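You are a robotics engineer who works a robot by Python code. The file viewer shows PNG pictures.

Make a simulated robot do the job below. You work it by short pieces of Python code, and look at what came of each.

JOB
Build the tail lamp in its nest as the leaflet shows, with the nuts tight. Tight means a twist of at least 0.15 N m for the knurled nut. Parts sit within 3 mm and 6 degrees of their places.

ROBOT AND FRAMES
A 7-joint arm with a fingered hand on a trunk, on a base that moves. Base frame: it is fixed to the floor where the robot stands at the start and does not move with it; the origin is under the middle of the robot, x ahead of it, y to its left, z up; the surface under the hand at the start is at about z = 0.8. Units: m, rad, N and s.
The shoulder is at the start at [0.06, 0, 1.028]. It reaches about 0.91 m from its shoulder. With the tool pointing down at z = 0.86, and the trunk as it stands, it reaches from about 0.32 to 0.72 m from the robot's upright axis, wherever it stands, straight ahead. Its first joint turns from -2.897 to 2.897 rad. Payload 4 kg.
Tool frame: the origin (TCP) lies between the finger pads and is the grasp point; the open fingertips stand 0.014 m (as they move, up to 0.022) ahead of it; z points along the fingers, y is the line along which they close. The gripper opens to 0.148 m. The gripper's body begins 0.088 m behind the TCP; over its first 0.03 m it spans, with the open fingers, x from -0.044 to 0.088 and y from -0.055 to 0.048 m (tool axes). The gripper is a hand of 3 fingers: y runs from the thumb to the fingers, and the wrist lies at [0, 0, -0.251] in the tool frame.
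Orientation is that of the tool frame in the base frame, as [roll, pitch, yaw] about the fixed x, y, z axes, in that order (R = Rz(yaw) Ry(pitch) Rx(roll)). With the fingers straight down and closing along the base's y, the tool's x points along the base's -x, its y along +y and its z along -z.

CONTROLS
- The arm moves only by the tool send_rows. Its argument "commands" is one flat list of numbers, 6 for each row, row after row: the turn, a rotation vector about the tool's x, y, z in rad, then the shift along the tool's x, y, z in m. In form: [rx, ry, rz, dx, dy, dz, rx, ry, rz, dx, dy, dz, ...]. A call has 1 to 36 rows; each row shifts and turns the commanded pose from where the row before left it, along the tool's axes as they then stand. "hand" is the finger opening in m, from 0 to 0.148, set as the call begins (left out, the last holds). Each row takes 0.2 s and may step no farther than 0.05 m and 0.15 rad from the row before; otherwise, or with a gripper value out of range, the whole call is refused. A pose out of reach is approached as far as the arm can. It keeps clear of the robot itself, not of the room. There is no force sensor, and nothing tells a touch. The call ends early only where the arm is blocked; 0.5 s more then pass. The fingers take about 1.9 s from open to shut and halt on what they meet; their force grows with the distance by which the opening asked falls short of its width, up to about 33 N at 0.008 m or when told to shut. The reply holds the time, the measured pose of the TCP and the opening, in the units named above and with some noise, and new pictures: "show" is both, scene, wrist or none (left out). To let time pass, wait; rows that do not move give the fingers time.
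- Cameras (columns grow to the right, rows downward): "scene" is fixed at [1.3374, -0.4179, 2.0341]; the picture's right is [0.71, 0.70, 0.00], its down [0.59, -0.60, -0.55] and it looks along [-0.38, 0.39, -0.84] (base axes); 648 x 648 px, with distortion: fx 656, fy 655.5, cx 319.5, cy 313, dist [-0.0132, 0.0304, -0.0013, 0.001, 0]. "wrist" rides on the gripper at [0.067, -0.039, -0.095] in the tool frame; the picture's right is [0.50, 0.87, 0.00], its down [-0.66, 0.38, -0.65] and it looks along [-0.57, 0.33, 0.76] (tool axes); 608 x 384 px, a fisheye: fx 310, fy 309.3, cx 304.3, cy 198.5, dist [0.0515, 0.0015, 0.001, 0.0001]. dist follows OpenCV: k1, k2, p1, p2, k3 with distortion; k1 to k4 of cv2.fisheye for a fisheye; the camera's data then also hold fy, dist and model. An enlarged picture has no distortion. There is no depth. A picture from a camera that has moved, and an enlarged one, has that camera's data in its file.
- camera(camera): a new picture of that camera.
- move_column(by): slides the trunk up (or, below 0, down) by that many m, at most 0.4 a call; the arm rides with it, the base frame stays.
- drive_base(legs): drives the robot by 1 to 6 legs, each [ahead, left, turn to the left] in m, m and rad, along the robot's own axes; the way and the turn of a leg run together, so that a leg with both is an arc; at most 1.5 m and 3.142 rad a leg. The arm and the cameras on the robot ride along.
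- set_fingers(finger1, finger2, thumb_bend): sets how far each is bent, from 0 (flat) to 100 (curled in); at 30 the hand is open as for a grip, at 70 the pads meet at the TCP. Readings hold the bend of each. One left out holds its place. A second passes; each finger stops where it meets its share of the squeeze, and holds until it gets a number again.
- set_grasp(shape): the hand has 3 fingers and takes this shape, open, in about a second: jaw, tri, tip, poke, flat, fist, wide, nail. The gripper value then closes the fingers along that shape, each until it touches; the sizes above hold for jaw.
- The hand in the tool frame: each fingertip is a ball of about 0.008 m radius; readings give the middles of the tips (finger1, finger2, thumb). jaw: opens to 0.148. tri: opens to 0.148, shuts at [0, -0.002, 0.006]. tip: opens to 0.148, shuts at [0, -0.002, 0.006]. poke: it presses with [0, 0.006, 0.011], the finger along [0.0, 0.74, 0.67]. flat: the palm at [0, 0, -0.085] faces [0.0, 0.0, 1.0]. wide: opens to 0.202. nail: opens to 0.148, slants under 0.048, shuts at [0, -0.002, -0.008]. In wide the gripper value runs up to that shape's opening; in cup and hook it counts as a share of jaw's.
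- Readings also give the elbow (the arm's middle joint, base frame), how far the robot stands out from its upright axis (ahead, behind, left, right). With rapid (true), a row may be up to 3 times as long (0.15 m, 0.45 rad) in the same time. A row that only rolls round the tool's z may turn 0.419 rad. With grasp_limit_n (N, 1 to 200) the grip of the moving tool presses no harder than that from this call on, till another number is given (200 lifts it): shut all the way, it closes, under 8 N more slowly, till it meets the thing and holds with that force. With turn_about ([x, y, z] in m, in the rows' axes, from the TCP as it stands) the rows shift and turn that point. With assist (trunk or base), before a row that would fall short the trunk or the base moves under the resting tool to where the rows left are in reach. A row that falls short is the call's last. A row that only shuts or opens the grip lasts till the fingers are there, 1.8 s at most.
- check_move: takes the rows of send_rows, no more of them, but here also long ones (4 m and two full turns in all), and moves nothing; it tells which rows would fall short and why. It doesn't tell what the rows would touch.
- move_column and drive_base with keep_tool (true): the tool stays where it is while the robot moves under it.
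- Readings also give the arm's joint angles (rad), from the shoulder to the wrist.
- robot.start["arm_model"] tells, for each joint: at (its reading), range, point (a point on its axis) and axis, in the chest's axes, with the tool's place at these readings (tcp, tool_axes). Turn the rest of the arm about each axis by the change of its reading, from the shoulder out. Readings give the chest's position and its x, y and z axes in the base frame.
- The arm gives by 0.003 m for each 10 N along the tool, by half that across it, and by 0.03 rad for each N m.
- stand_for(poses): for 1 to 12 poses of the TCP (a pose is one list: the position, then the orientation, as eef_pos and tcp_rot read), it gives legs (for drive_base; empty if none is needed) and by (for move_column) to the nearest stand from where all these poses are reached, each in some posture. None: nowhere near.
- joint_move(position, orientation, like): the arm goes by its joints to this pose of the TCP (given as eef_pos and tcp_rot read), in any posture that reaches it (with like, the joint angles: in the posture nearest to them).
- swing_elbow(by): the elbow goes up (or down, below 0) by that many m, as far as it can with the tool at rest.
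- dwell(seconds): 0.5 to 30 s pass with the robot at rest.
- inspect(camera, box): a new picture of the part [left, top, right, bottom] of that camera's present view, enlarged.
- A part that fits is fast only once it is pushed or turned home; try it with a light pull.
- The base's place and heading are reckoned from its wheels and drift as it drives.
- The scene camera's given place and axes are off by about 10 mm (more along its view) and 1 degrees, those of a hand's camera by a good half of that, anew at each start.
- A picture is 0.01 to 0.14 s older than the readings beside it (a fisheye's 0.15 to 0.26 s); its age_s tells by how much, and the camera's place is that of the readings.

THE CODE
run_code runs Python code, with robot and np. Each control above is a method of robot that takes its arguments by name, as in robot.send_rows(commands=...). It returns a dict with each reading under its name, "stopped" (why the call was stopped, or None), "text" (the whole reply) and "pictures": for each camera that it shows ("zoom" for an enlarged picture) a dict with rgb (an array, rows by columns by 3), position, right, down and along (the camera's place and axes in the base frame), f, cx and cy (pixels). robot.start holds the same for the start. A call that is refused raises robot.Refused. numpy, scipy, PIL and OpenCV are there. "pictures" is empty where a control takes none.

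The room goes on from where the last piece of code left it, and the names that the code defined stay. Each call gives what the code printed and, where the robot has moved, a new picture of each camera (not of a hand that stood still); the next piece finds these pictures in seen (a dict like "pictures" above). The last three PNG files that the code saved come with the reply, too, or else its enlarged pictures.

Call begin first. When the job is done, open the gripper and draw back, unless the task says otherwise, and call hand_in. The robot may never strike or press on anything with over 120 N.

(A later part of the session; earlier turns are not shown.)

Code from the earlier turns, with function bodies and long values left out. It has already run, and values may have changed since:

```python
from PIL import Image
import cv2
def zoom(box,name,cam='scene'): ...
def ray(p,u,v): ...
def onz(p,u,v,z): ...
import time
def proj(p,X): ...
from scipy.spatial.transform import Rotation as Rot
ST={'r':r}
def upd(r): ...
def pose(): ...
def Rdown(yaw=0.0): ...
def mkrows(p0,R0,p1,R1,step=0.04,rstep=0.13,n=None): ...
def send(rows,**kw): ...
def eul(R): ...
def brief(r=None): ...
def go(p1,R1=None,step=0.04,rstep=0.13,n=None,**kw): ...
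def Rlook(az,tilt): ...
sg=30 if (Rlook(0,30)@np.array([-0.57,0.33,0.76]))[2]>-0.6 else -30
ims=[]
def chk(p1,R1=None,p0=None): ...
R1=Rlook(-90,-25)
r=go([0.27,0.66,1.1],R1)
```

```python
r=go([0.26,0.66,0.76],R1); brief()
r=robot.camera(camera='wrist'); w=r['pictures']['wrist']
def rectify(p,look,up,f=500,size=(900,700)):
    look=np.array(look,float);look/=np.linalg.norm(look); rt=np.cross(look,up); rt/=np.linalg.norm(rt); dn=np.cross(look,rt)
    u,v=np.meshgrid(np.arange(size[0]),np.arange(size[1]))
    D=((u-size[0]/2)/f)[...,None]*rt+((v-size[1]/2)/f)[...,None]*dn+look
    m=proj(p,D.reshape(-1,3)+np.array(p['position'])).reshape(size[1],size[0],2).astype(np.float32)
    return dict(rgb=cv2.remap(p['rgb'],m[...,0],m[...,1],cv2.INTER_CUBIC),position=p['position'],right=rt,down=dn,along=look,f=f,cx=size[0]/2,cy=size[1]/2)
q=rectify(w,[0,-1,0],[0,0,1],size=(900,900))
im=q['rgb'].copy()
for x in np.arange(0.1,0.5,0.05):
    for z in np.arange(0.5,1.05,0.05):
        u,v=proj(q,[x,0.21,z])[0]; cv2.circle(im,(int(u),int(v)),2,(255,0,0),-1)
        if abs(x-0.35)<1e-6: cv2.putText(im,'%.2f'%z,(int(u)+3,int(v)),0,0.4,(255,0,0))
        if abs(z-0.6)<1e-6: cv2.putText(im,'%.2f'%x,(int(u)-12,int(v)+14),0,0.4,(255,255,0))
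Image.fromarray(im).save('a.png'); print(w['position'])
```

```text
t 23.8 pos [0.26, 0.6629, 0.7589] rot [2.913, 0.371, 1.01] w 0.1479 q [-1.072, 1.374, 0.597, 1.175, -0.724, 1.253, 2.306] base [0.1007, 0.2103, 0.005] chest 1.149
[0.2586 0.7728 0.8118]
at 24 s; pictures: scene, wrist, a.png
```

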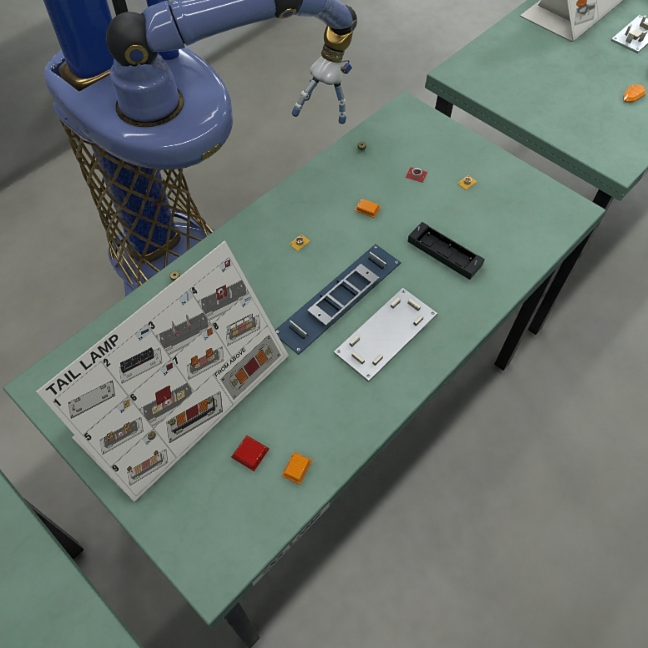

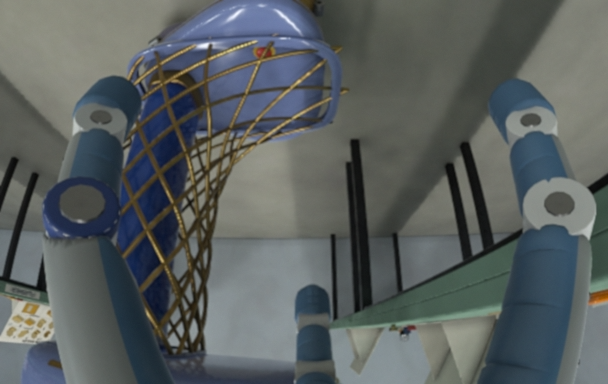

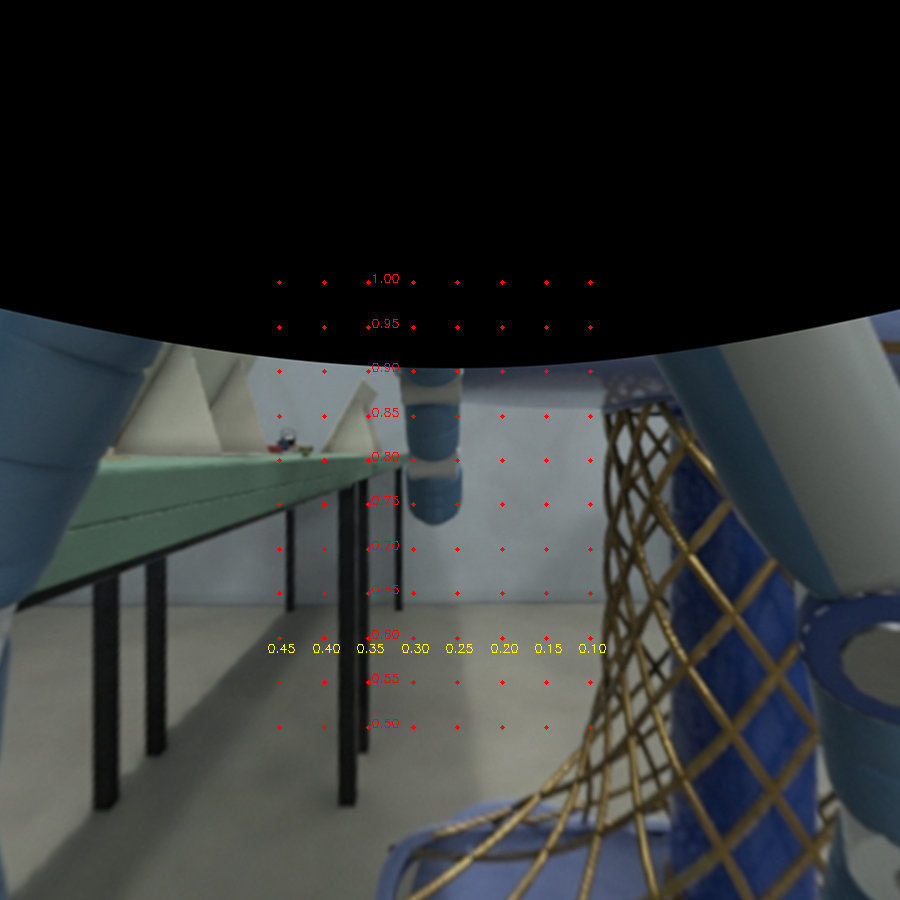

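```python
r=go([0.27,0.66,1.12],R1); 
r=go([0.52,0.36,1.12],Rdown(np.radians(-30))); brief()
wA=robot.camera(camera='wrist')['pictures']['wrist']
def topview(p,z,x0,x1,y0,y1,res):
    # picture: up = +x, left = +y
    xs=np.arange(x1,x0,-res); ys=np.arange(y1,y0,-res)
    X,Y=np.meshgrid(xs,ys,indexing='ij')
    m=proj(p,np.stack([X.ravel(),Y.ravel(),np.full(X.size,z)],1)).reshape(len(xs),len(ys),2).astype(np.float32)
    return cv2.remap(p['rgb'],m[...,0],m[...,1],cv2.INTER_CUBIC)
def grid(im,x0,x1,y0,y1,res,st,col=(255,0,0)):
    im=im.copy()
    for x in np.arange(np.ceil(x0/st)*st,x1,st):
        v=int(round((x1-x)/res)); cv2.line(im,(0,v),(8,v),col,1); cv2.putText(im,'%.3g'%round(x,4),(10,v+4),0,0.4,col)
        for y in np.arange(np.ceil(y0/st)*st,y1,st):
            u=int(round((y1-y)/res)); cv2.circle(im,(u,v),1,col,-1)
    for y in np.arange(np.ceil(y0/st)*st,y1,st):
        u=int(round((y1-y)/res)); cv2.putText(im,'%.3g'%round(y,4),(u-12,12),0,0.4,col)
    return im
s=robot.camera(camera='scene')['pictures']['scene']
Image.fromarray(grid(topview(s,0.93,-0.3,0.5,-0.2,0.6,0.001),-0.3,0.5,-0.2,0.6,0.001,0.1)).save('a.png')
Image.fromarray(grid(topview(wA,0.8,0.35,1.15,-0.45,0.8,0.00125),0.35,1.15,-0.45,0.8,0.00125,0.1)).save('b.png')
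```

```text
t 29.4 pos [0.519, 0.3617, 1.1185] rot [3.14, 0.002, 2.618] w 0.1479 q [0.721, 0.468, 1.419, 1.89, -0.496, 1.218, -0.183] base [0.1006, 0.2104, 0.005] chest 1.1529
at 29 s; pictures: scene, wrist, a.png, b.png
```

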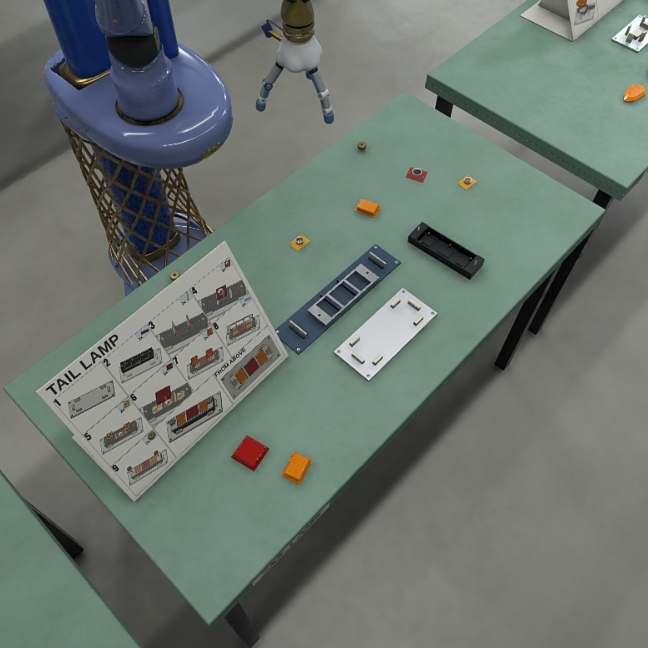

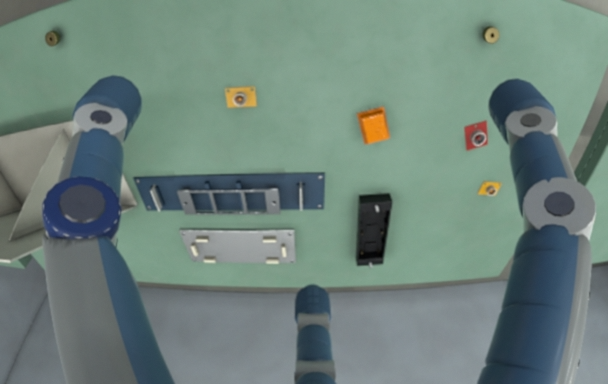

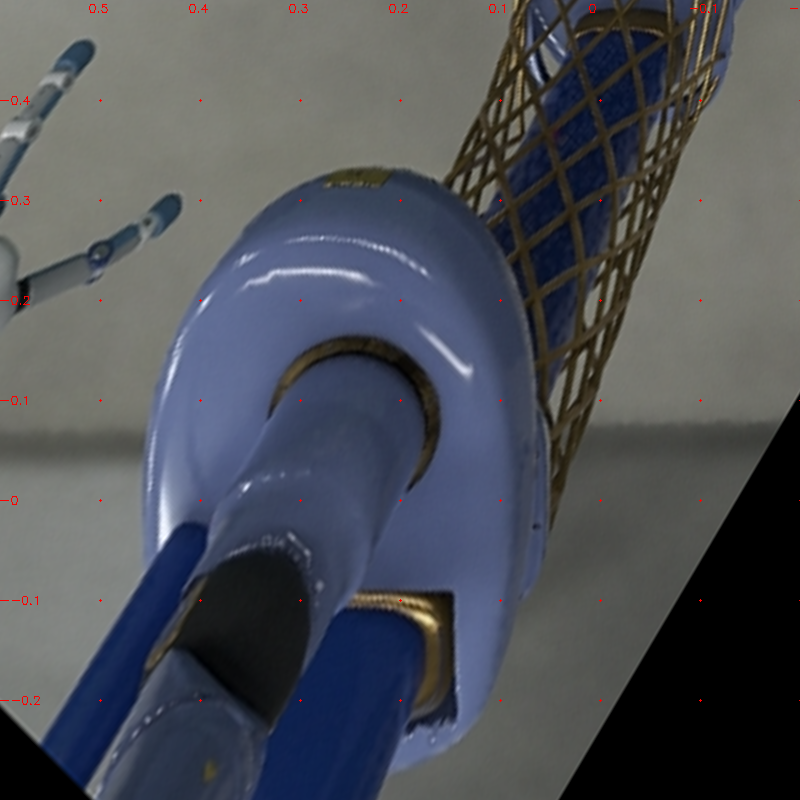

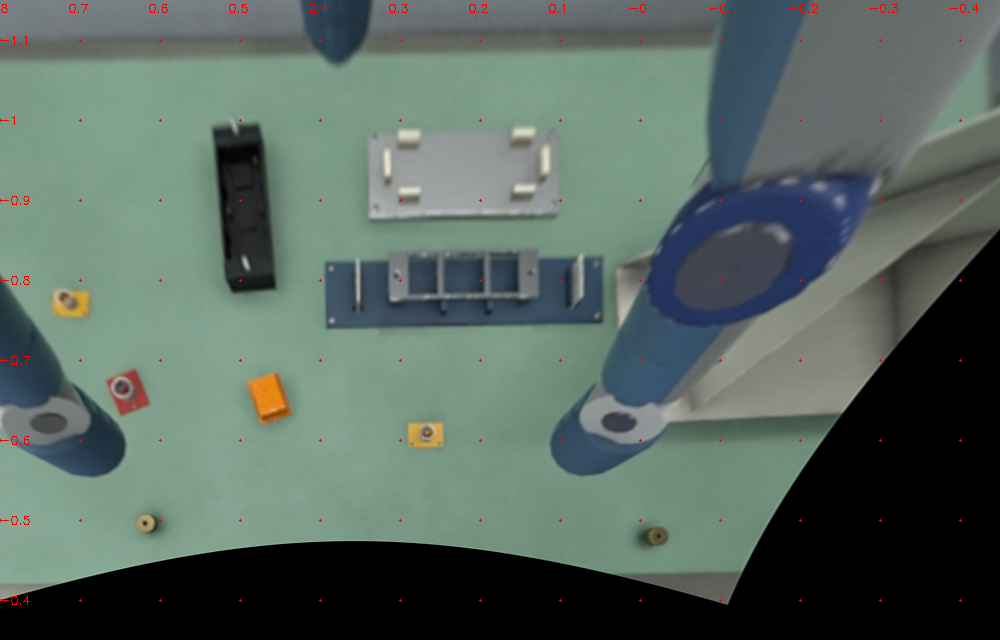

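```python
t0=ST['r']['t']
r=upd(robot.drive_base(legs=[[0.12,0.06,0]])); brief(); print(r['stopped'])
r=upd(robot.drive_base(legs=[[0.11,0.0,0]])); brief(); print(r['stopped'])
for i in range(4):
    r=robot.dwell(seconds=0.5); print(r['eef_pos'],r['tcp_rot'],r['joint angles'],r['robot x, y, heading'],r['chest position'])
for i in range(4):
    r=robot.camera(camera='wrist'); w=r['pictures']['wrist']; print(r.keys() if i==0 else '',w['position'],w['along'],w['right'])
```

```text
t 31.1 pos [0.6403, 0.4205, 1.1187] rot [-3.14, 0.003, 2.616] w 0.1479 q [0.719, 0.466, 1.417, 1.89, -0.496, 1.218, -0.182] base [0.2209, 0.2694, -0.005] chest 1.153
None
t 32.6 pos [0.7505, 0.4203, 1.118] rot [-3.14, 0.003, 2.616] w 0.1479 q [0.719, 0.466, 1.417, 1.89, -0.496, 1.218, -0.182] base [0.3319, 0.2724, -0.001] chest 1.1523
None
[0.751, 0.4202, 1.1178] [-3.14, 0.003, 2.616] [0.719, 0.466, 1.419, 1.89, -0.496, 1.218, -0.182] [0.3319, 0.2724, -0.001] [0.3314, 0.2698, 1.1523]
[0.7508, 0.4202, 1.1178] [-3.14, 0.003, 2.616] [0.719, 0.466, 1.419, 1.89, -0.496, 1.218, -0.182] [0.3317, 0.2724, -0.001] [0.3311, 0.2698, 1.1523]
[0.7508, 0.4202, 1.1178] [-3.14, 0.003, 2.616] [0.719, 0.466, 1.419, 1.89, -0.496, 1.218, -0.182] [0.3317, 0.2724, -0.001] [0.3311, 0.2698, 1.1523]
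[0.7508, 0.4202, 1.1178] [-3.14, 0.003, 2.616] [0.719, 0.466, 1.419, 1.89, -0.496, 1.218, -0.182] [0.3317, 0.2724, -0.001] [0.3312, 0.2698, 1.1523]
dict_keys(['stopped', 'text', 'taken', 'pictures']) [0.6723 0.4216 1.2137] [ 0.6554 -0.0035 -0.7553] [ 0.0024  1.     -0.0025]
 [0.6723 0.4216 1.2137] [ 0.6554 -0.0035 -0.7553] [ 0.0024  1.     -0.0025]
 [0.6723 0.4216 1.2137] [ 0.6554 -0.0035 -0.7553] [ 0.0024  1.     -0.0025]
 [0.6723 0.4216 1.2137] [ 0.6554 -0.0035 -0.7553] [ 0.0024  1.     -0.0025]
at 35 s; pictures: scene, wrist
```

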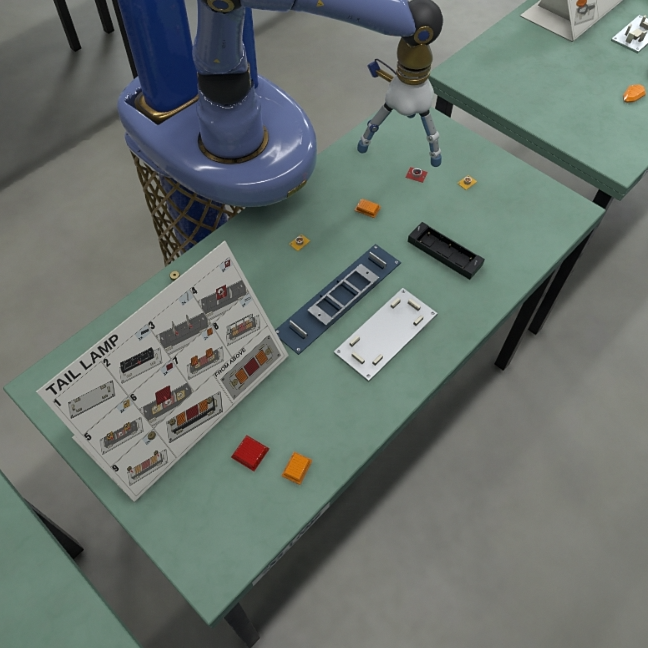

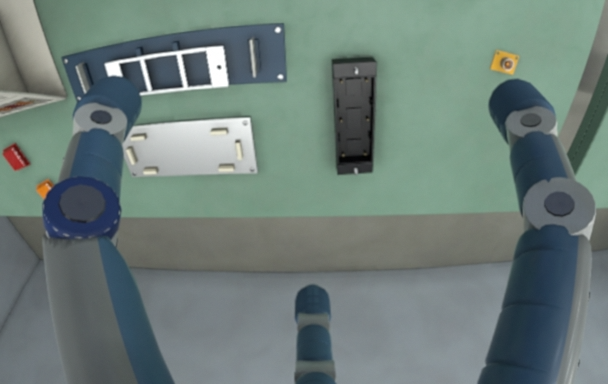

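```python
r=go([0.86,0.22,0.98],Rdown(np.radians(-30))); brief()
for i in range(3):
    r=send([[0]*6]); brief()
for i in range(3):
    r=send([[0,0,0,0,0,0.001]]); brief()
z=zoom([204,50,404,250],'a.png','wrist'); print(z['rgb'].shape,{k:v for k,v in z.items() if k!='rgb'})
z=zoom([400,40,500,140],'b.png','wrist'); print(z['rgb'].shape,{k:v for k,v in z.items() if k!='rgb'})
```

```text
t 36.6 pos [0.8602, 0.2193, 0.9804] rot [-3.14, 0.002, 2.616] w 0.1479 q [0.843, 0.843, 1.07, 1.759, -0.843, 1.075, -0.517] base [0.3317, 0.2724, -0.001] chest 1.1524
t 36.9 pos [0.8601, 0.2195, 0.9806] rot [-3.14, 0.003, 2.616] w 0.1479 q [0.843, 0.843, 1.07, 1.759, -0.845, 1.073, -0.515] base [0.3317, 0.2724, -0.001] chest 1.1524
t 37.2 pos [0.8601, 0.2196, 0.9807] rot [-3.14, 0.003, 2.616] w 0.1479 q [0.843, 0.843, 1.07, 1.759, -0.845, 1.073, -0.515] base [0.3317, 0.2724, -0.001] chest 1.1524
t 37.5 pos [0.8601, 0.2196, 0.9807] rot [-3.14, 0.003, 2.616] w 0.1479 q [0.843, 0.843, 1.07, 1.759, -0.843, 1.073, -0.515] base [0.3317, 0.2724, -0.001] chest 1.1524
t 38.2 pos [0.8614, 0.2205, 0.9795] rot [-3.14, 0.003, 2.616] w 0.1479 q [0.84, 0.845, 1.068, 1.759, -0.845, 1.072, -0.513] base [0.3317, 0.2724, -0.001] chest 1.1524
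t 38.4 pos [0.8614, 0.2205, 0.9795] rot [-3.14, 0.003, 2.616] w 0.1479 q [0.84, 0.845, 1.068, 1.759, -0.845, 1.072, -0.513] base [0.3317, 0.2724, -0.001] chest 1.1524
t 38.8 pos [0.8608, 0.2192, 0.9784] rot [-3.14, 0.003, 2.616] w 0.1479 q [0.838, 0.846, 1.066, 1.759, -0.846, 1.07, -0.513] base [0.3317, 0.2724, -0.001] chest 1.1524
(608, 608, 3) {'position': array([0.782 , 0.2184, 1.0722]), 'right': array([ 7.0e-04,  1.0e+00, -1.3e-03]), 'down': array([7.551e-01, 2.000e-04, 6.556e-01]), 'along': array([ 0.6556, -0.0014, -0.7551]), 'f': 852.7, 'cx': 305.0, 'cy': 456.4, 'age_s': 0.189}
(608, 608, 3) {'position': array([0.782 , 0.2184, 1.0722]), 'right': array([ 7.0e-04,  1.0e+00, -1.3e-03]), 'down': array([7.551e-01, 2.000e-04, 6.556e-01]), 'along': array([ 0.6556, -0.0014, -0.7551]), 'f': 1326.4, 'cx': -425.7, 'cy': 853.7, 'age_s': 0.189}
at 39 s; pictures: scene, wrist, a.png, b.png
```

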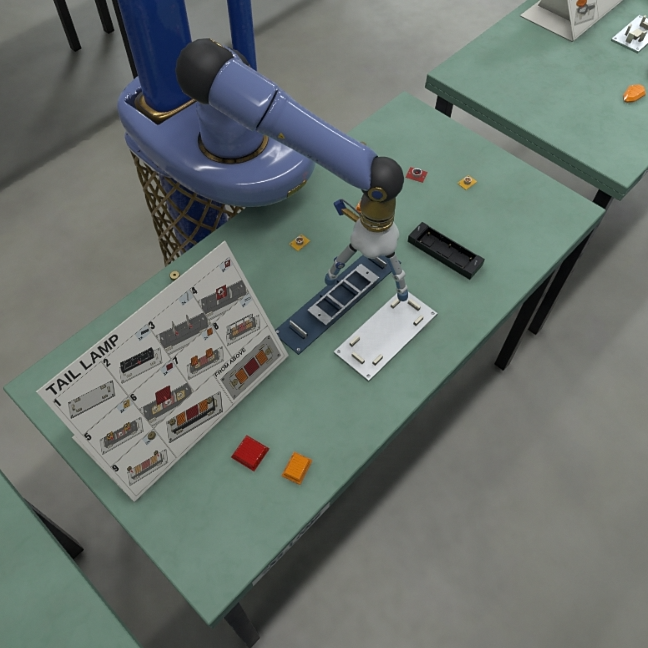

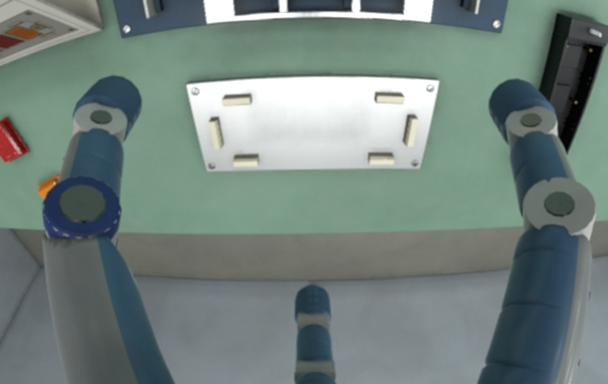

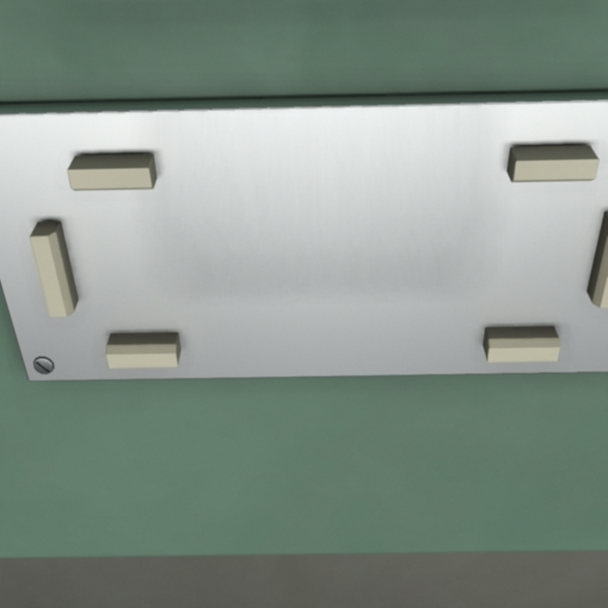

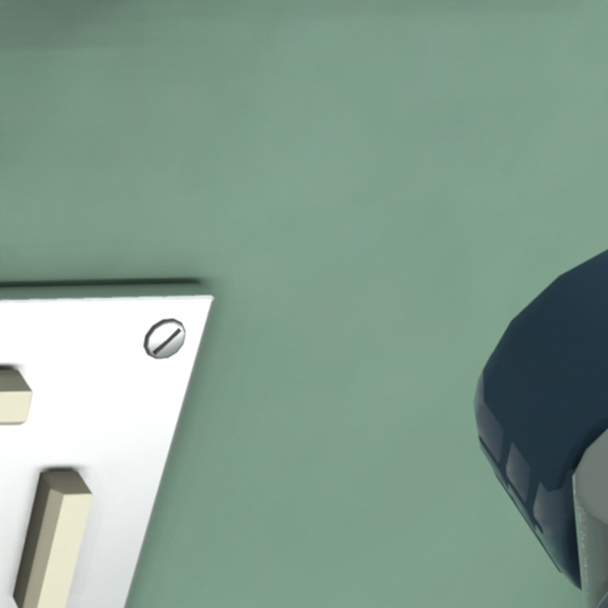

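```python
r=upd(robot.swing_elbow(by=0.15)); brief(); print(r['elbow'])
def settle(t=0.5): return upd(robot.dwell(seconds=t))
def wpic():
    w=robot.camera(camera='wrist')['pictures']['wrist']; w['tp'],w['tR']=pose(); return w
def wzoom_uv(u,v,half=51):
    u=int(round(np.clip(u,half,608-half))); v=int(round(np.clip(v,half,384-half)))
    z=robot.inspect(camera='wrist',box=[u-half,v-half,u+half,v+half])['pictures']['zoom']; z['tp'],z['tR']=pose(); return z
SCR={'n1':(0.886,0.110,0.808),'n2':(0.882,0.330,0.808),'n3':(0.978,0.332,0.808),'n4':(0.981,0.110,0.808),
     'r1':(0.756,0.054,0.805),'r2':(0.749,0.385,0.805),'r3':(0.815,0.386,0.805),'r4':(0.820,0.054,0.805)}
def collect(pts,half=51):
    settle(); w=wpic(); out={'w':w,'z':{},'q':ST['r']['joint angles'],'r':ST['r']}
    for k,X in pts.items():
        u,v=proj(w,X)[0]
        if 12<u<596 and 12<v<372: out['z'][k]=wzoom_uv(u,v,half)
    return out
t=time.time(); c=collect(SCR); print(time.time()-t,c['z'].keys())
def patch(p,X,half=0.015,res=0.0001): return topview(p,X[2],X[0]-half,X[0]+half-1e-9,X[1]-half,X[1]+half-1e-9,res)
def tile(ims,nc):
    h=max(i.shape[0] for i in ims); w=max(i.shape[1] for i in ims); nr=-(-len(ims)//nc)
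    out=np.zeros((nr*h,nc*w,3),np.uint8)
    for i,im in enumerate(ims): out[i//nc*h:i//nc*h+im.shape[0],i%nc*w:i%nc*w+im.shape[1]]=im
    return out
def save(im,n='a.png'): Image.fromarray(im).save(n)
save(tile([patch(z,SCR[k]) for k,z in c['z'].items()],4))
```

```text
t 40.3 pos [0.8604, 0.2193, 0.9782] rot [3.141, 0.003, 2.616] w 0.1479 q [0.311, 0.567, 0.274, 1.761, -0.199, 0.838, -0.991] base [0.3317, 0.2724, -0.001] chest 1.1522
[0.5935, 0.2113, 1.4213]
12.808428764343262 dict_keys(['n1', 'n2', 'n3', 'n4', 'r3', 'r4'])
at 41 s; pictures: scene, wrist, a.png
```

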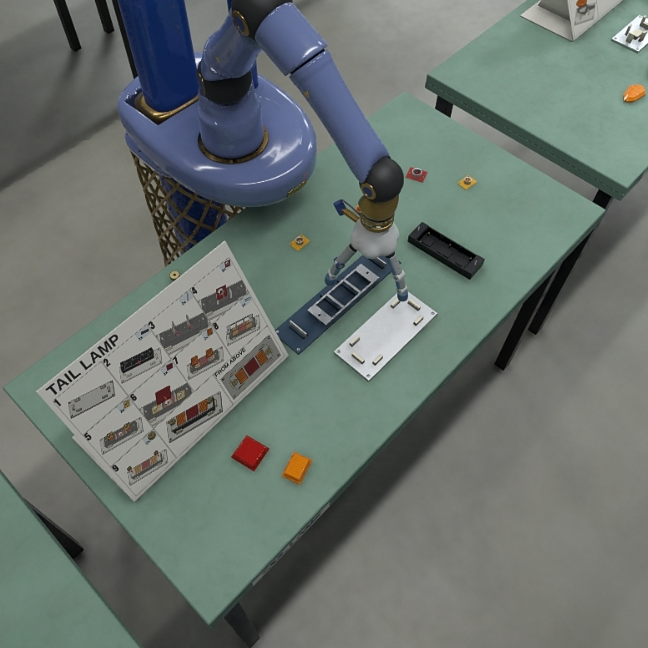

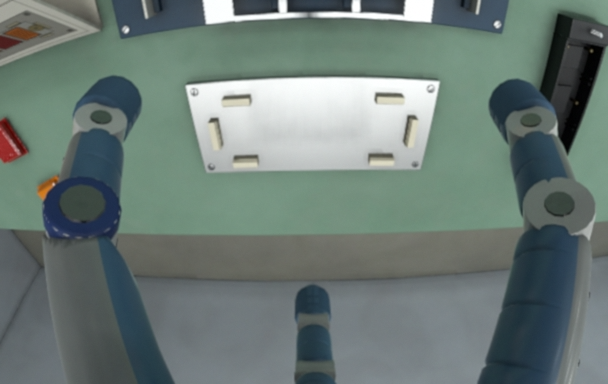

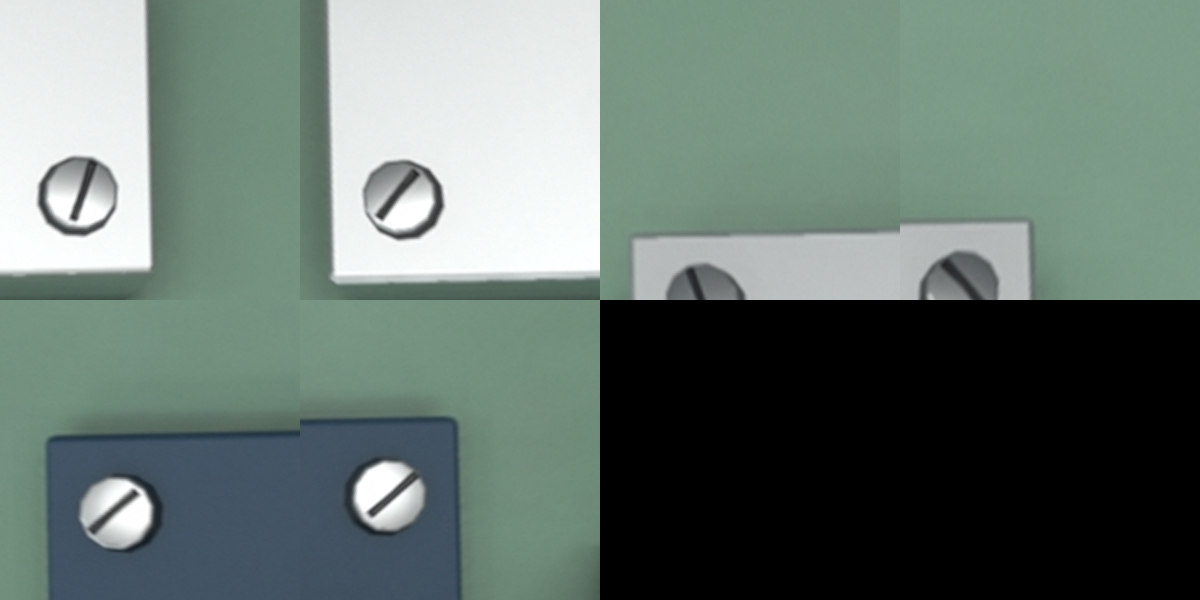

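```python
SCR={'n1':(0.881,0.107,0.808),'n2':(0.877,0.335,0.808),'n3':(0.963,0.337,0.808),'n4':(0.967,0.109,0.808),
     'r1':(0.749,0.052,0.805),'r2':(0.742,0.387,0.805),'r3':(0.809,0.388,0.805),'r4':(0.815,0.053,0.805)}
w=c['w']; Rc0=w['tR'].T@np.stack([w['right'],w['down'],w['along']],1); pc0=w['tR'].T@(w['position']-w['tp']); print(Rc0,pc0)
def viewpose(T,az,tilt,d,vpix=125):
    R=Rlook(az,tilt); th=(vpix-198.5)/310
    dirn=R@Rc0@np.array([0,np.sin(th),np.cos(th)])
    C=np.array(T)-d*dirn
    return C-R@pc0,R
CAL=[]
views=[(0,0,0.33),(0,15,0.28),(40,0,0.33),(70,10,0.33),(20,-15,0.36),(-40,0,0.33),(-90,5,0.33),(-130,15,0.31),(-170,20,0.31),(-90,-12,0.36),(-45,20,0.27),(0,0,0.24)]
for az,tl,d in views:
    p1,R1=viewpose((0.86,0.22,0.805),az,tl,d)
    print(az,tl,d,p1.round(3),(p1-0.251*R1[:,2]).round(3))
```

```text
[[ 0.50094888 -0.65509538 -0.56559627]
 [ 0.86547688  0.37789812  0.32883877]
 [-0.00158125 -0.65424035  0.75627743]] [ 0.06743085 -0.04046418 -0.09393839]
0 0 0.33 [0.787 0.221 1.004] [0.787 0.221 1.255]
0 15 0.28 [0.852 0.221 0.968] [0.917 0.221 1.21 ]
40 0 0.33 [0.804 0.174 1.004] [0.804 0.174 1.255]
70 10 0.33 [0.847 0.186 1.014] [0.862 0.227 1.261]
20 -15 0.36 [0.726 0.172 1.001] [0.665 0.15  1.243]
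-40 0 0.33 [0.805 0.267 1.004] [0.805 0.267 1.255]
-90 5 0.33 [0.861 0.275 1.01 ] [0.861 0.253 1.26 ]
-130 15 0.31 [0.87  0.23  0.997] [0.828 0.181 1.239]
-170 20 0.31 [0.858 0.219 0.997] [0.773 0.204 1.233]
-90 -12 0.36 [0.861 0.351 1.008] [0.861 0.404 1.254]
-45 20 0.27 [0.866 0.215 0.958] [0.927 0.155 1.194]
0 0 0.24 [0.829 0.221 0.924] [0.829 0.221 1.175]
at 41 s; pictures: none, as the robot has not moved
```

```python
CAL=[c]
for az,tl,d in views:
    p1,R1=viewpose((0.86,0.22,0.805),az,tl,d)
    go(p1,R1); CAL.append(collect(SCR)); print(az,tl,list(CAL[-1]['z'].keys()),(pose()[0]-p1).round(4),Rot.from_matrix(R1.T@pose()[1]).as_rotvec().round(4))
ims=[]
for c in CAL:
    for k in SCR: ims.append(patch(c['z'][k],SCR[k],0.015,0.0003) if k in c['z'] else np.zeros((100,100,3),np.uint8))
save(tile(ims,8))
```

```text
0 0 ['n1', 'n2', 'n3', 'n4', 'r1', 'r2', 'r3', 'r4'] [-0.0004  0.0004 -0.0008] [-0.0006  0.001  -0.007 ]
0 15 ['n1', 'n2', 'n3', 'n4', 'r1', 'r3', 'r4'] [ 0.0002  0.0007 -0.    ] [-0.0008  0.002   0.0006]
40 0 ['n1', 'n2', 'n3', 'n4', 'r2', 'r3'] [-0.0005  0.0004  0.0008] [ 0.0036 -0.004   0.0039]
70 10 ['n1', 'n2', 'n3', 'n4', 'r2', 'r3'] [ 0.0006 -0.0008 -0.0011] [-0.0053 -0.003   0.0001]
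20 -15 ['n1', 'n2', 'n3', 'n4', 'r2', 'r3', 'r4'] [-0.0014  0.0008  0.0004] [ 0.0025  0.0047 -0.0044]
-40 0 ['n1', 'n2', 'n3', 'n4', 'r1', 'r4'] [ 0.0012  0.     -0.0002] [-0.0016 -0.002  -0.0031]
-90 5 ['n1', 'n3', 'n4', 'r1', 'r4'] [-0.001  -0.0018  0.001 ] [ 0.0019 -0.0006 -0.0004]
-130 15 ['n1', 'n2', 'n4', 'r1', 'r2', 'r3', 'r4'] [ 0.0011  0.0001 -0.001 ] [-0.     -0.0018  0.0021]
-170 20 ['n1', 'n2', 'n4', 'r1', 'r2', 'r3', 'r4'] [-0.0003 -0.0005  0.0004] [0.0019 0.0032 0.0048]
-90 -12 ['n1', 'n2', 'n3', 'n4', 'r1', 'r4'] [-0.0001  0.001   0.0007] [-0.0024 -0.0001  0.0015]
-45 20 ['n1', 'n2', 'n3', 'n4', 'r1', 'r4'] [-0.0002 -0.0012 -0.0012] [0.0049 0.0056 0.0012]
0 0 ['n1', 'n2', 'n3', 'n4', 'r3', 'r4'] [0.0006 0.0014 0.0005] [ 0.0026 -0.001  -0.008 ]
at 68 s; pictures: scene, wrist, a.png
```

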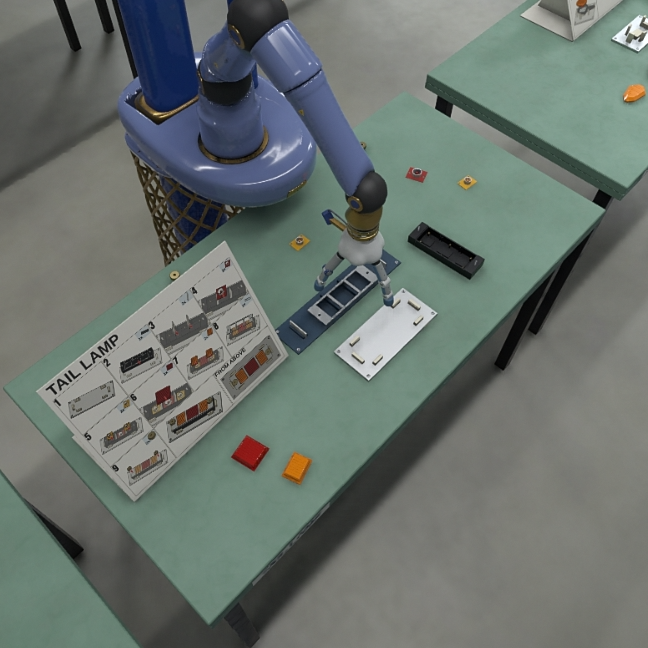

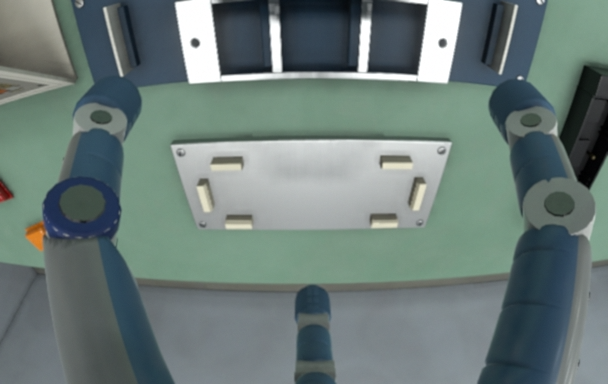

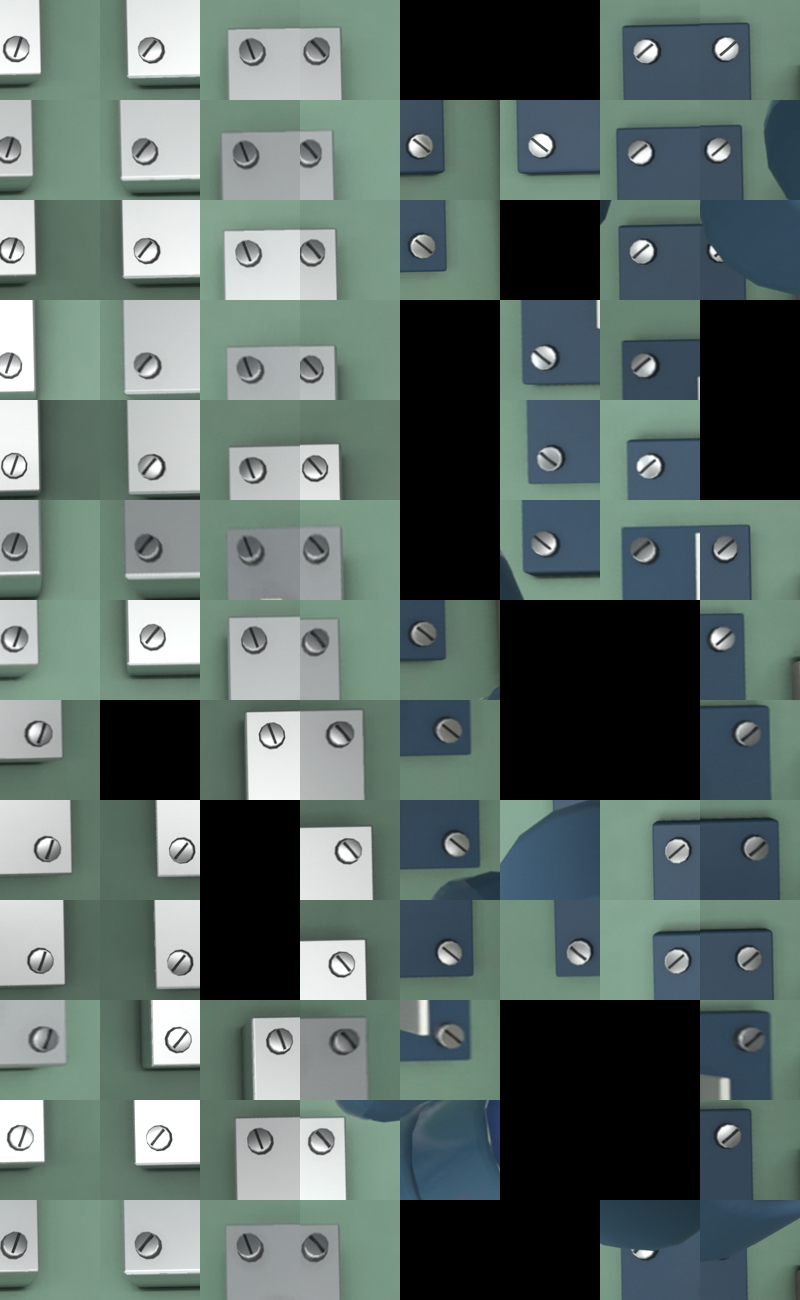

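```python
from scipy import ndimage as ndi
from scipy.optimize import least_squares
def ringfind(p,X,rad=0.004,search=0.010,outer=False,res=0.0001):
    half=search+rad+0.002
    im=patch(p,X,half,res).astype(np.float32); g=cv2.GaussianBlur(im.mean(2),(0,0),1.5)
    gy,gx=np.gradient(g); m=np.hypot(gx,gy)+1e-6; wgt=np.minimum(m,3.0)
    c2=wgt*(gx*gx-gy*gy)/m**2; s2=wgt*2*gx*gy/m**2
    rp=rad/res; n=int(rp+6); yy,xx=np.mgrid[-n:n+1,-n:n+1]; rr=np.hypot(xx,yy)+1e-6; k=np.exp(-((rr-rp)/2.0)**2); k/=k.sum()
    sc=cv2.filter2D(c2,-1,(k*(xx*xx-yy*yy)/rr**2).astype(np.float32),borderType=0)+cv2.filter2D(s2,-1,(k*2*xx*yy/rr**2).astype(np.float32),borderType=0)
    sc[:n]=0;sc[-n:]=0;sc[:,:n]=0;sc[:,-n:]=0
    cy,cx=np.unravel_index(sc.argmax(),sc.shape); score=sc.max(); cx=float(cx);cy=float(cy)
    a=np.linspace(0,2*np.pi,72,endpoint=False)
    for it in range(2):
        rs=np.arange(rp-7,rp+7,0.25)
        pr=ndi.map_coordinates(g,[cy+np.sin(a)[:,None]*rs,cx+np.cos(a)[:,None]*rs],order=1)
        d=np.gradient(pr,axis=1)
        d=d if outer is True else (-d if outer is False else np.abs(d))
        j=d.argmax(1); st=d.max(1); re=rs[j]
        px=cx+np.cos(a)*re; py=cy+np.sin(a)*re; ww=np.minimum(st/np.median(st),1).clip(0)
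        f=least_squares(lambda v:ww*(np.hypot(px-v[0],py-v[1])-v[2]),[cx,cy,rp],loss='soft_l1',f_scale=0.7)
        cx,cy,rfit=f.x
    Xw=np.array([X[0]+half-cy*res,X[1]+half-cx*res,X[2]])
    return Xw,score,np.sqrt(np.mean(f.fun**2))*res,rfit*res
def camdir(p,X):
    v=np.array(X)-p['position']; c=np.array([v@p['right'],v@p['down'],v@p['along']]); return c/np.linalg.norm(c)
OBS=[]
for i,c in enumerate(CAL):
    for k,z in c['z'].items():
        Xw,s,e,rf=ringfind(z,SCR[k],outer=(k[0]=='n'))
        OBS.append((i,k,camdir(z,Xw),s,e,rf))
print(np.array([o[3] for o in OBS]).round(1)); print(np.array([o[4]*1e3 for o in OBS]).round(2))
def Mcam(p): 
    U,_,Vt=np.linalg.svd(np.stack([p['right'],p['down'],p['along']],1)); return U@Vt
for c in CAL:
    w=c['w']; print((w['tR'].T@(w['position']-w['tp'])).round(4),Rot.from_matrix(Rc0.T@w['tR'].T@Mcam(w)).as_rotvec().round(4))
```

```text
[2.9 2.9 2.8 2.9 2.6 2.4 1.2 2.9 2.7 1.3 2.6 2.5 2.6 2.4 2.6 2.9 2.8 2.9
 2.5 2.6 1.  1.4 2.8 2.7 2.1 2.3 2.3 2.9 2.8 2.8 2.9 2.4 2.4 2.8 2.7 2.4
 2.6 2.1 2.  2.3 2.8 2.9 2.9 2.8 2.2 2.3 2.8 2.9 2.8 2.2 2.1 2.9 2.9 2.9
 2.2 0.6 2.6 2.3 2.9 2.9 2.9 2.4 2.6 2.6 2.6 2.6 2.9 2.9 2.5 2.2 2.  2.9
 2.8 2.9 2.9 0.6 2.5 2.8 2.8 2.5 2.5 1.  0.8]
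[0.06 0.05 0.1  0.11 0.05 0.05 0.08 0.09 0.13 0.19 0.04 0.04 0.04 0.04
 0.05 0.05 0.08 0.1  0.05 0.04 0.25 0.04 0.17 0.12 0.09 0.05 0.05 0.04
 0.09 0.08 0.04 0.06 0.05 0.12 0.21 0.23 0.18 0.04 0.04 0.04 0.1  0.04
 0.09 0.16 0.06 0.06 0.1  0.04 0.11 0.07 0.05 0.06 0.03 0.06 0.06 0.36
 0.05 0.04 0.04 0.04 0.05 0.04 0.04 0.05 0.03 0.17 0.05 0.07 0.2  0.12
 0.09 0.06 0.04 0.07 0.09 0.24 0.03 0.11 0.11 0.16 0.18 0.26 0.33]
[ 0.0674 -0.0405 -0.0939] [ 0.  0. -0.]
[ 0.0688 -0.0392 -0.0946] [ 0.0007 -0.0005 -0.0006]
[ 0.069  -0.0411 -0.0942] [-0.001  -0.0011  0.0009]
[ 0.0697 -0.04   -0.0934] [ 0.0005 -0.0007  0.0027]
[ 0.068  -0.039  -0.0948] [ 0.0017 -0.0032 -0.0008]
[ 0.0663 -0.0416 -0.0958] [ 0.0009 -0.0044  0.0001]
[ 0.0676 -0.0392 -0.0949] [ 0.0033 -0.0038  0.0024]
[ 0.068  -0.0383 -0.0955] [ 0.0015 -0.002  -0.0003]
[ 0.0663 -0.039  -0.0959] [ 0.0022 -0.0019 -0.0006]
[ 0.0651 -0.0397 -0.0938] [ 0.0024 -0.0016 -0.0015]
[ 0.0657 -0.0385 -0.0943] [-0.0004 -0.0014  0.0004]
[ 0.068  -0.0396 -0.093 ] [-0.0027 -0.0017 -0.001 ]
[ 0.0675 -0.0403 -0.0932] [ 0.0007 -0.0037  0.0018]
at 68 s; pictures: none, as the robot has not moved
```

```python
keys=list(SCR); good=[o for o in OBS if o[3]>1.95 and o[4]<0.00018]; print(len(good))
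def base_cam(w,mode):
    if mode=='cam': return np.array(w['position']),Mcam(w)
    return w['tp']+w['tR']@pc0, w['tR']@Rc0
def resid(x,mode,free=False):
    dR=Rot.from_rotvec(x[:3]).as_matrix(); dp=x[3:6]; P=x[6:30].reshape(8,3); out=[]
    cams=[]
    for i,c in enumerate(CAL):
        C,M=base_cam(c['w'],mode); C=C+M@dp; M=M@dR
        if free:
            e=x[30+6*i:36+6*i]; C=C+e[:3]; M=Rot.from_rotvec(e[3:]).as_matrix()@M
        cams.append((C,M))
    for i,k,d,*_ in good:
        C,M=cams[i]; v=M.T@(P[keys.index(k)]-C); out+=list(np.cross(v,d)*1e3)
    if free:
        e=x[30:].reshape(-1,6); out+=list((e[:,:3]/0.0007*0.1).ravel())+list((e[:,3:]/0.0015*0.1).ravel())
    return np.array(out)
x0=np.r_[np.zeros(6),np.array([SCR[k] for k in keys]).ravel()]
FIT={}
for mode in ['cam','tcp']:
    f=least_squares(resid,x0,args=(mode,),x_scale=0.001); FIT[mode]=f.x
    print(mode,'rms mm',np.sqrt((f.fun**2).sum()/len(good)),f.x[:6].round(4)); print(f.x[6:].reshape(8,3).round(4))
    f=least_squares(resid,np.r_[f.x,np.zeros(6*len(CAL))],args=(mode,True),x_scale=0.001); FIT[mode+'f']=f.x
    print(' free rms',np.sqrt((f.fun[:3*len(good)]**2).sum()/len(good)),f.x[:6].round(4)); print(f.x[6:30].reshape(8,3).round(4)); print((f.x[30:].reshape(-1,6)*1e3).std(0).round(2))
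```

```text
71
cam rms mm 1.1202266271891688 [-0.0016 -0.0063  0.0103 -0.0038 -0.0028  0.0006]
[[0.8782 0.1143 0.8086]
 [0.8761 0.3297 0.8089]
 [0.9611 0.3305 0.8083]
 [0.9631 0.1147 0.8075]
 [0.7476 0.0583 0.8051]
 [0.7451 0.3843 0.8051]
 [0.8092 0.3844 0.8057]
 [0.8121 0.0584 0.805 ]]
 free rms 0.045479117263436245 [-0.0035 -0.0008 -0.0003 -0.0047 -0.0031 -0.0005]
[[0.8793 0.1142 0.8086]
 [0.8751 0.3303 0.8087]
 [0.9599 0.3319 0.8088]
 [0.9642 0.1159 0.8086]
 [0.7491 0.0561 0.8051]
 [0.7427 0.3833 0.8051]
 [0.8074 0.3846 0.8052]
 [0.8138 0.0575 0.8053]]
[0.52 0.6  0.66 0.78 0.8  0.85]
tcp rms mm 0.7460843052291756 [-0.0023 -0.0096  0.0073 -0.0021 -0.0038  0.0038]
[[0.8787 0.1159 0.8076]
 [0.8768 0.3293 0.8071]
 [0.9605 0.3301 0.8073]
 [0.9626 0.1166 0.8076]
 [0.7491 0.0586 0.8031]
 [0.7463 0.3832 0.8037]
 [0.8103 0.3838 0.8037]
 [0.8131 0.06   0.804 ]]
 free rms 0.049041965467779385 [-0.0025 -0.0031  0.0001 -0.0035 -0.0041  0.0043]
[[0.8798 0.1159 0.8069]
 [0.8757 0.3295 0.8069]
 [0.9596 0.3311 0.8069]
 [0.9636 0.1176 0.807 ]
 [0.751  0.0585 0.8035]
 [0.7448 0.3821 0.8033]
 [0.8088 0.3833 0.8034]
 [0.8149 0.0599 0.8037]]
[0.31 0.5  0.37 0.61 0.58 0.82]
at 68 s; pictures: none, as the robot has not moved
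```

```python
views2=[(0,30,0.22),(0,-25,0.36),(0,10,0.45),(-60,-25,0.33),(-100,30,0.25),(-180,-5,0.30),(-150,0,0.42),(60,25,0.27)]
n0=len(CAL)
for az,tl,d in views2:
    p1,R1=viewpose((0.86,0.23,0.805),az,tl,d)
    tips=p1+np.array([[.08,.05,.014],[-.08,.05,.014],[0,-.09,.014]])@R1.T
    tx=chk(p1,R1)
    if tips[:,2].min()<0.87 or not tx.startswith('every'): print('skip',az,tl,tips[:,2].min(),tx[:100]); continue
    go(p1,R1); CAL.append(collect(SCR))
for i in range(n0,len(CAL)):
    for k,z in CAL[i]['z'].items():
        Xw,s,e,rf=ringfind(z,SCR[k],outer=(k[0]=='n'),search=0.013); OBS.append((i,k,camdir(z,Xw),s,e,rf))
good=[o for o in OBS if o[3]>1.95 and o[4]<0.00018]; print(len(CAL),len(good))
def resid2(x,sp=(0.45,1.0,0.8,1.2)):
    P=x[12:36].reshape(8,3); out=[]; cams=[]; pr=[]
    for i,c in enumerate(CAL):
        C,M=base_cam(c['w'],'tcp'); C=C+M@x[3:6]; M=M@Rot.from_rotvec(x[:3]).as_matrix()
        e=x[36+6*i:42+6*i]; Re=Rot.from_rotvec(e[3:]).as_matrix(); tp=c['w']['tp']
        C=tp+Re@(C-tp)+e[:3]; M=Re@M; cams.append((C,M))
        C2,M2=base_cam(c['w'],'cam'); C2=C2+M2@x[9:12]; M2=M2@Rot.from_rotvec(x[6:9]).as_matrix()
        pr+=list(e[:3]*1e3/sp[0])+list(e[3:]*1e3/sp[1])+list((C-C2)*1e3/sp[2])+list(Rot.from_matrix(M@M2.T).as_rotvec()*1e3/sp[3])
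    for i,k,d,*_ in good:
        C,M=cams[i]; out+=list(np.cross(M.T@(P[keys.index(k)]-C),d)*1e3/0.05)
    return np.array(out+pr)
f=least_squares(resid2,np.r_[FIT['tcpf'][:6],FIT['camf'][:6],FIT['tcpf'][6:30],np.zeros(6*len(CAL))],x_scale=0.001,loss='soft_l1',f_scale=3)
cov=np.linalg.inv(f.jac.T@f.jac); print(f.x[:12].round(4),(np.sqrt(np.diag(cov))[:15]*1e3).round(2))
P=f.x[12:36].reshape(8,3); print(P.round(4)); print([round(np.linalg.norm(P[a]-P[b]),5) for a,b in [(0,1),(2,3),(1,2),(0,3),(4,5),(6,7),(5,6),(4,7)]])
print(np.sqrt((f.fun[:3*len(good)]**2).sum()/len(good))*0.05, f.fun[3*len(good):].reshape(-1,12).std(0).round(2))
XCAL=f.x
```

```text
skip 0 30 0.8448184842190798 every row is in reach
fingertips at the last pose, as now bent (base frame): [[0.853, 0.301, 0.919],
skip 0 -25 0.9416470964415995 would fall short: row 4 (row 4: joint 4 at its end (1 is at the shoulder); short by 0.037 m and 0.10
skip 60 25 0.9038849430457212 would fall short: row 18, 19, 20, 21 (row 18: joint 7 at its end (1 is at the shoulder); short by 0.
18 99
[-0.0025 -0.0027  0.0002 -0.0036 -0.0032  0.0017 -0.0032 -0.0008 -0.0001
 -0.0046 -0.0036  0.0019] [0.34 0.76 1.03 0.21 0.35 0.72 0.37 0.78 1.04 0.26 0.39 0.74 0.18 0.24
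 0.48]
[[0.8794 0.1153 0.8081]
 [0.8753 0.3299 0.8081]
 [0.9596 0.3315 0.8081]
 [0.9637 0.1169 0.8082]
 [0.7501 0.0575 0.8047]
 [0.7438 0.3826 0.8047]
 [0.808  0.3839 0.8047]
 [0.8143 0.0589 0.8048]]
[np.float64(0.21463), np.float64(0.21459), np.float64(0.08422), np.float64(0.08424), np.float64(0.32515), np.float64(0.32502), np.float64(0.06424), np.float64(0.06423)]
0.04434645337572995 [1.04 1.24 0.9  0.76 0.97 0.87 0.86 0.92 0.87 0.67 0.57 0.8 ]
at 81 s; pictures: scene, wrist, 247_zoom.png, 248_zoom.png, 249_zoom.png
```

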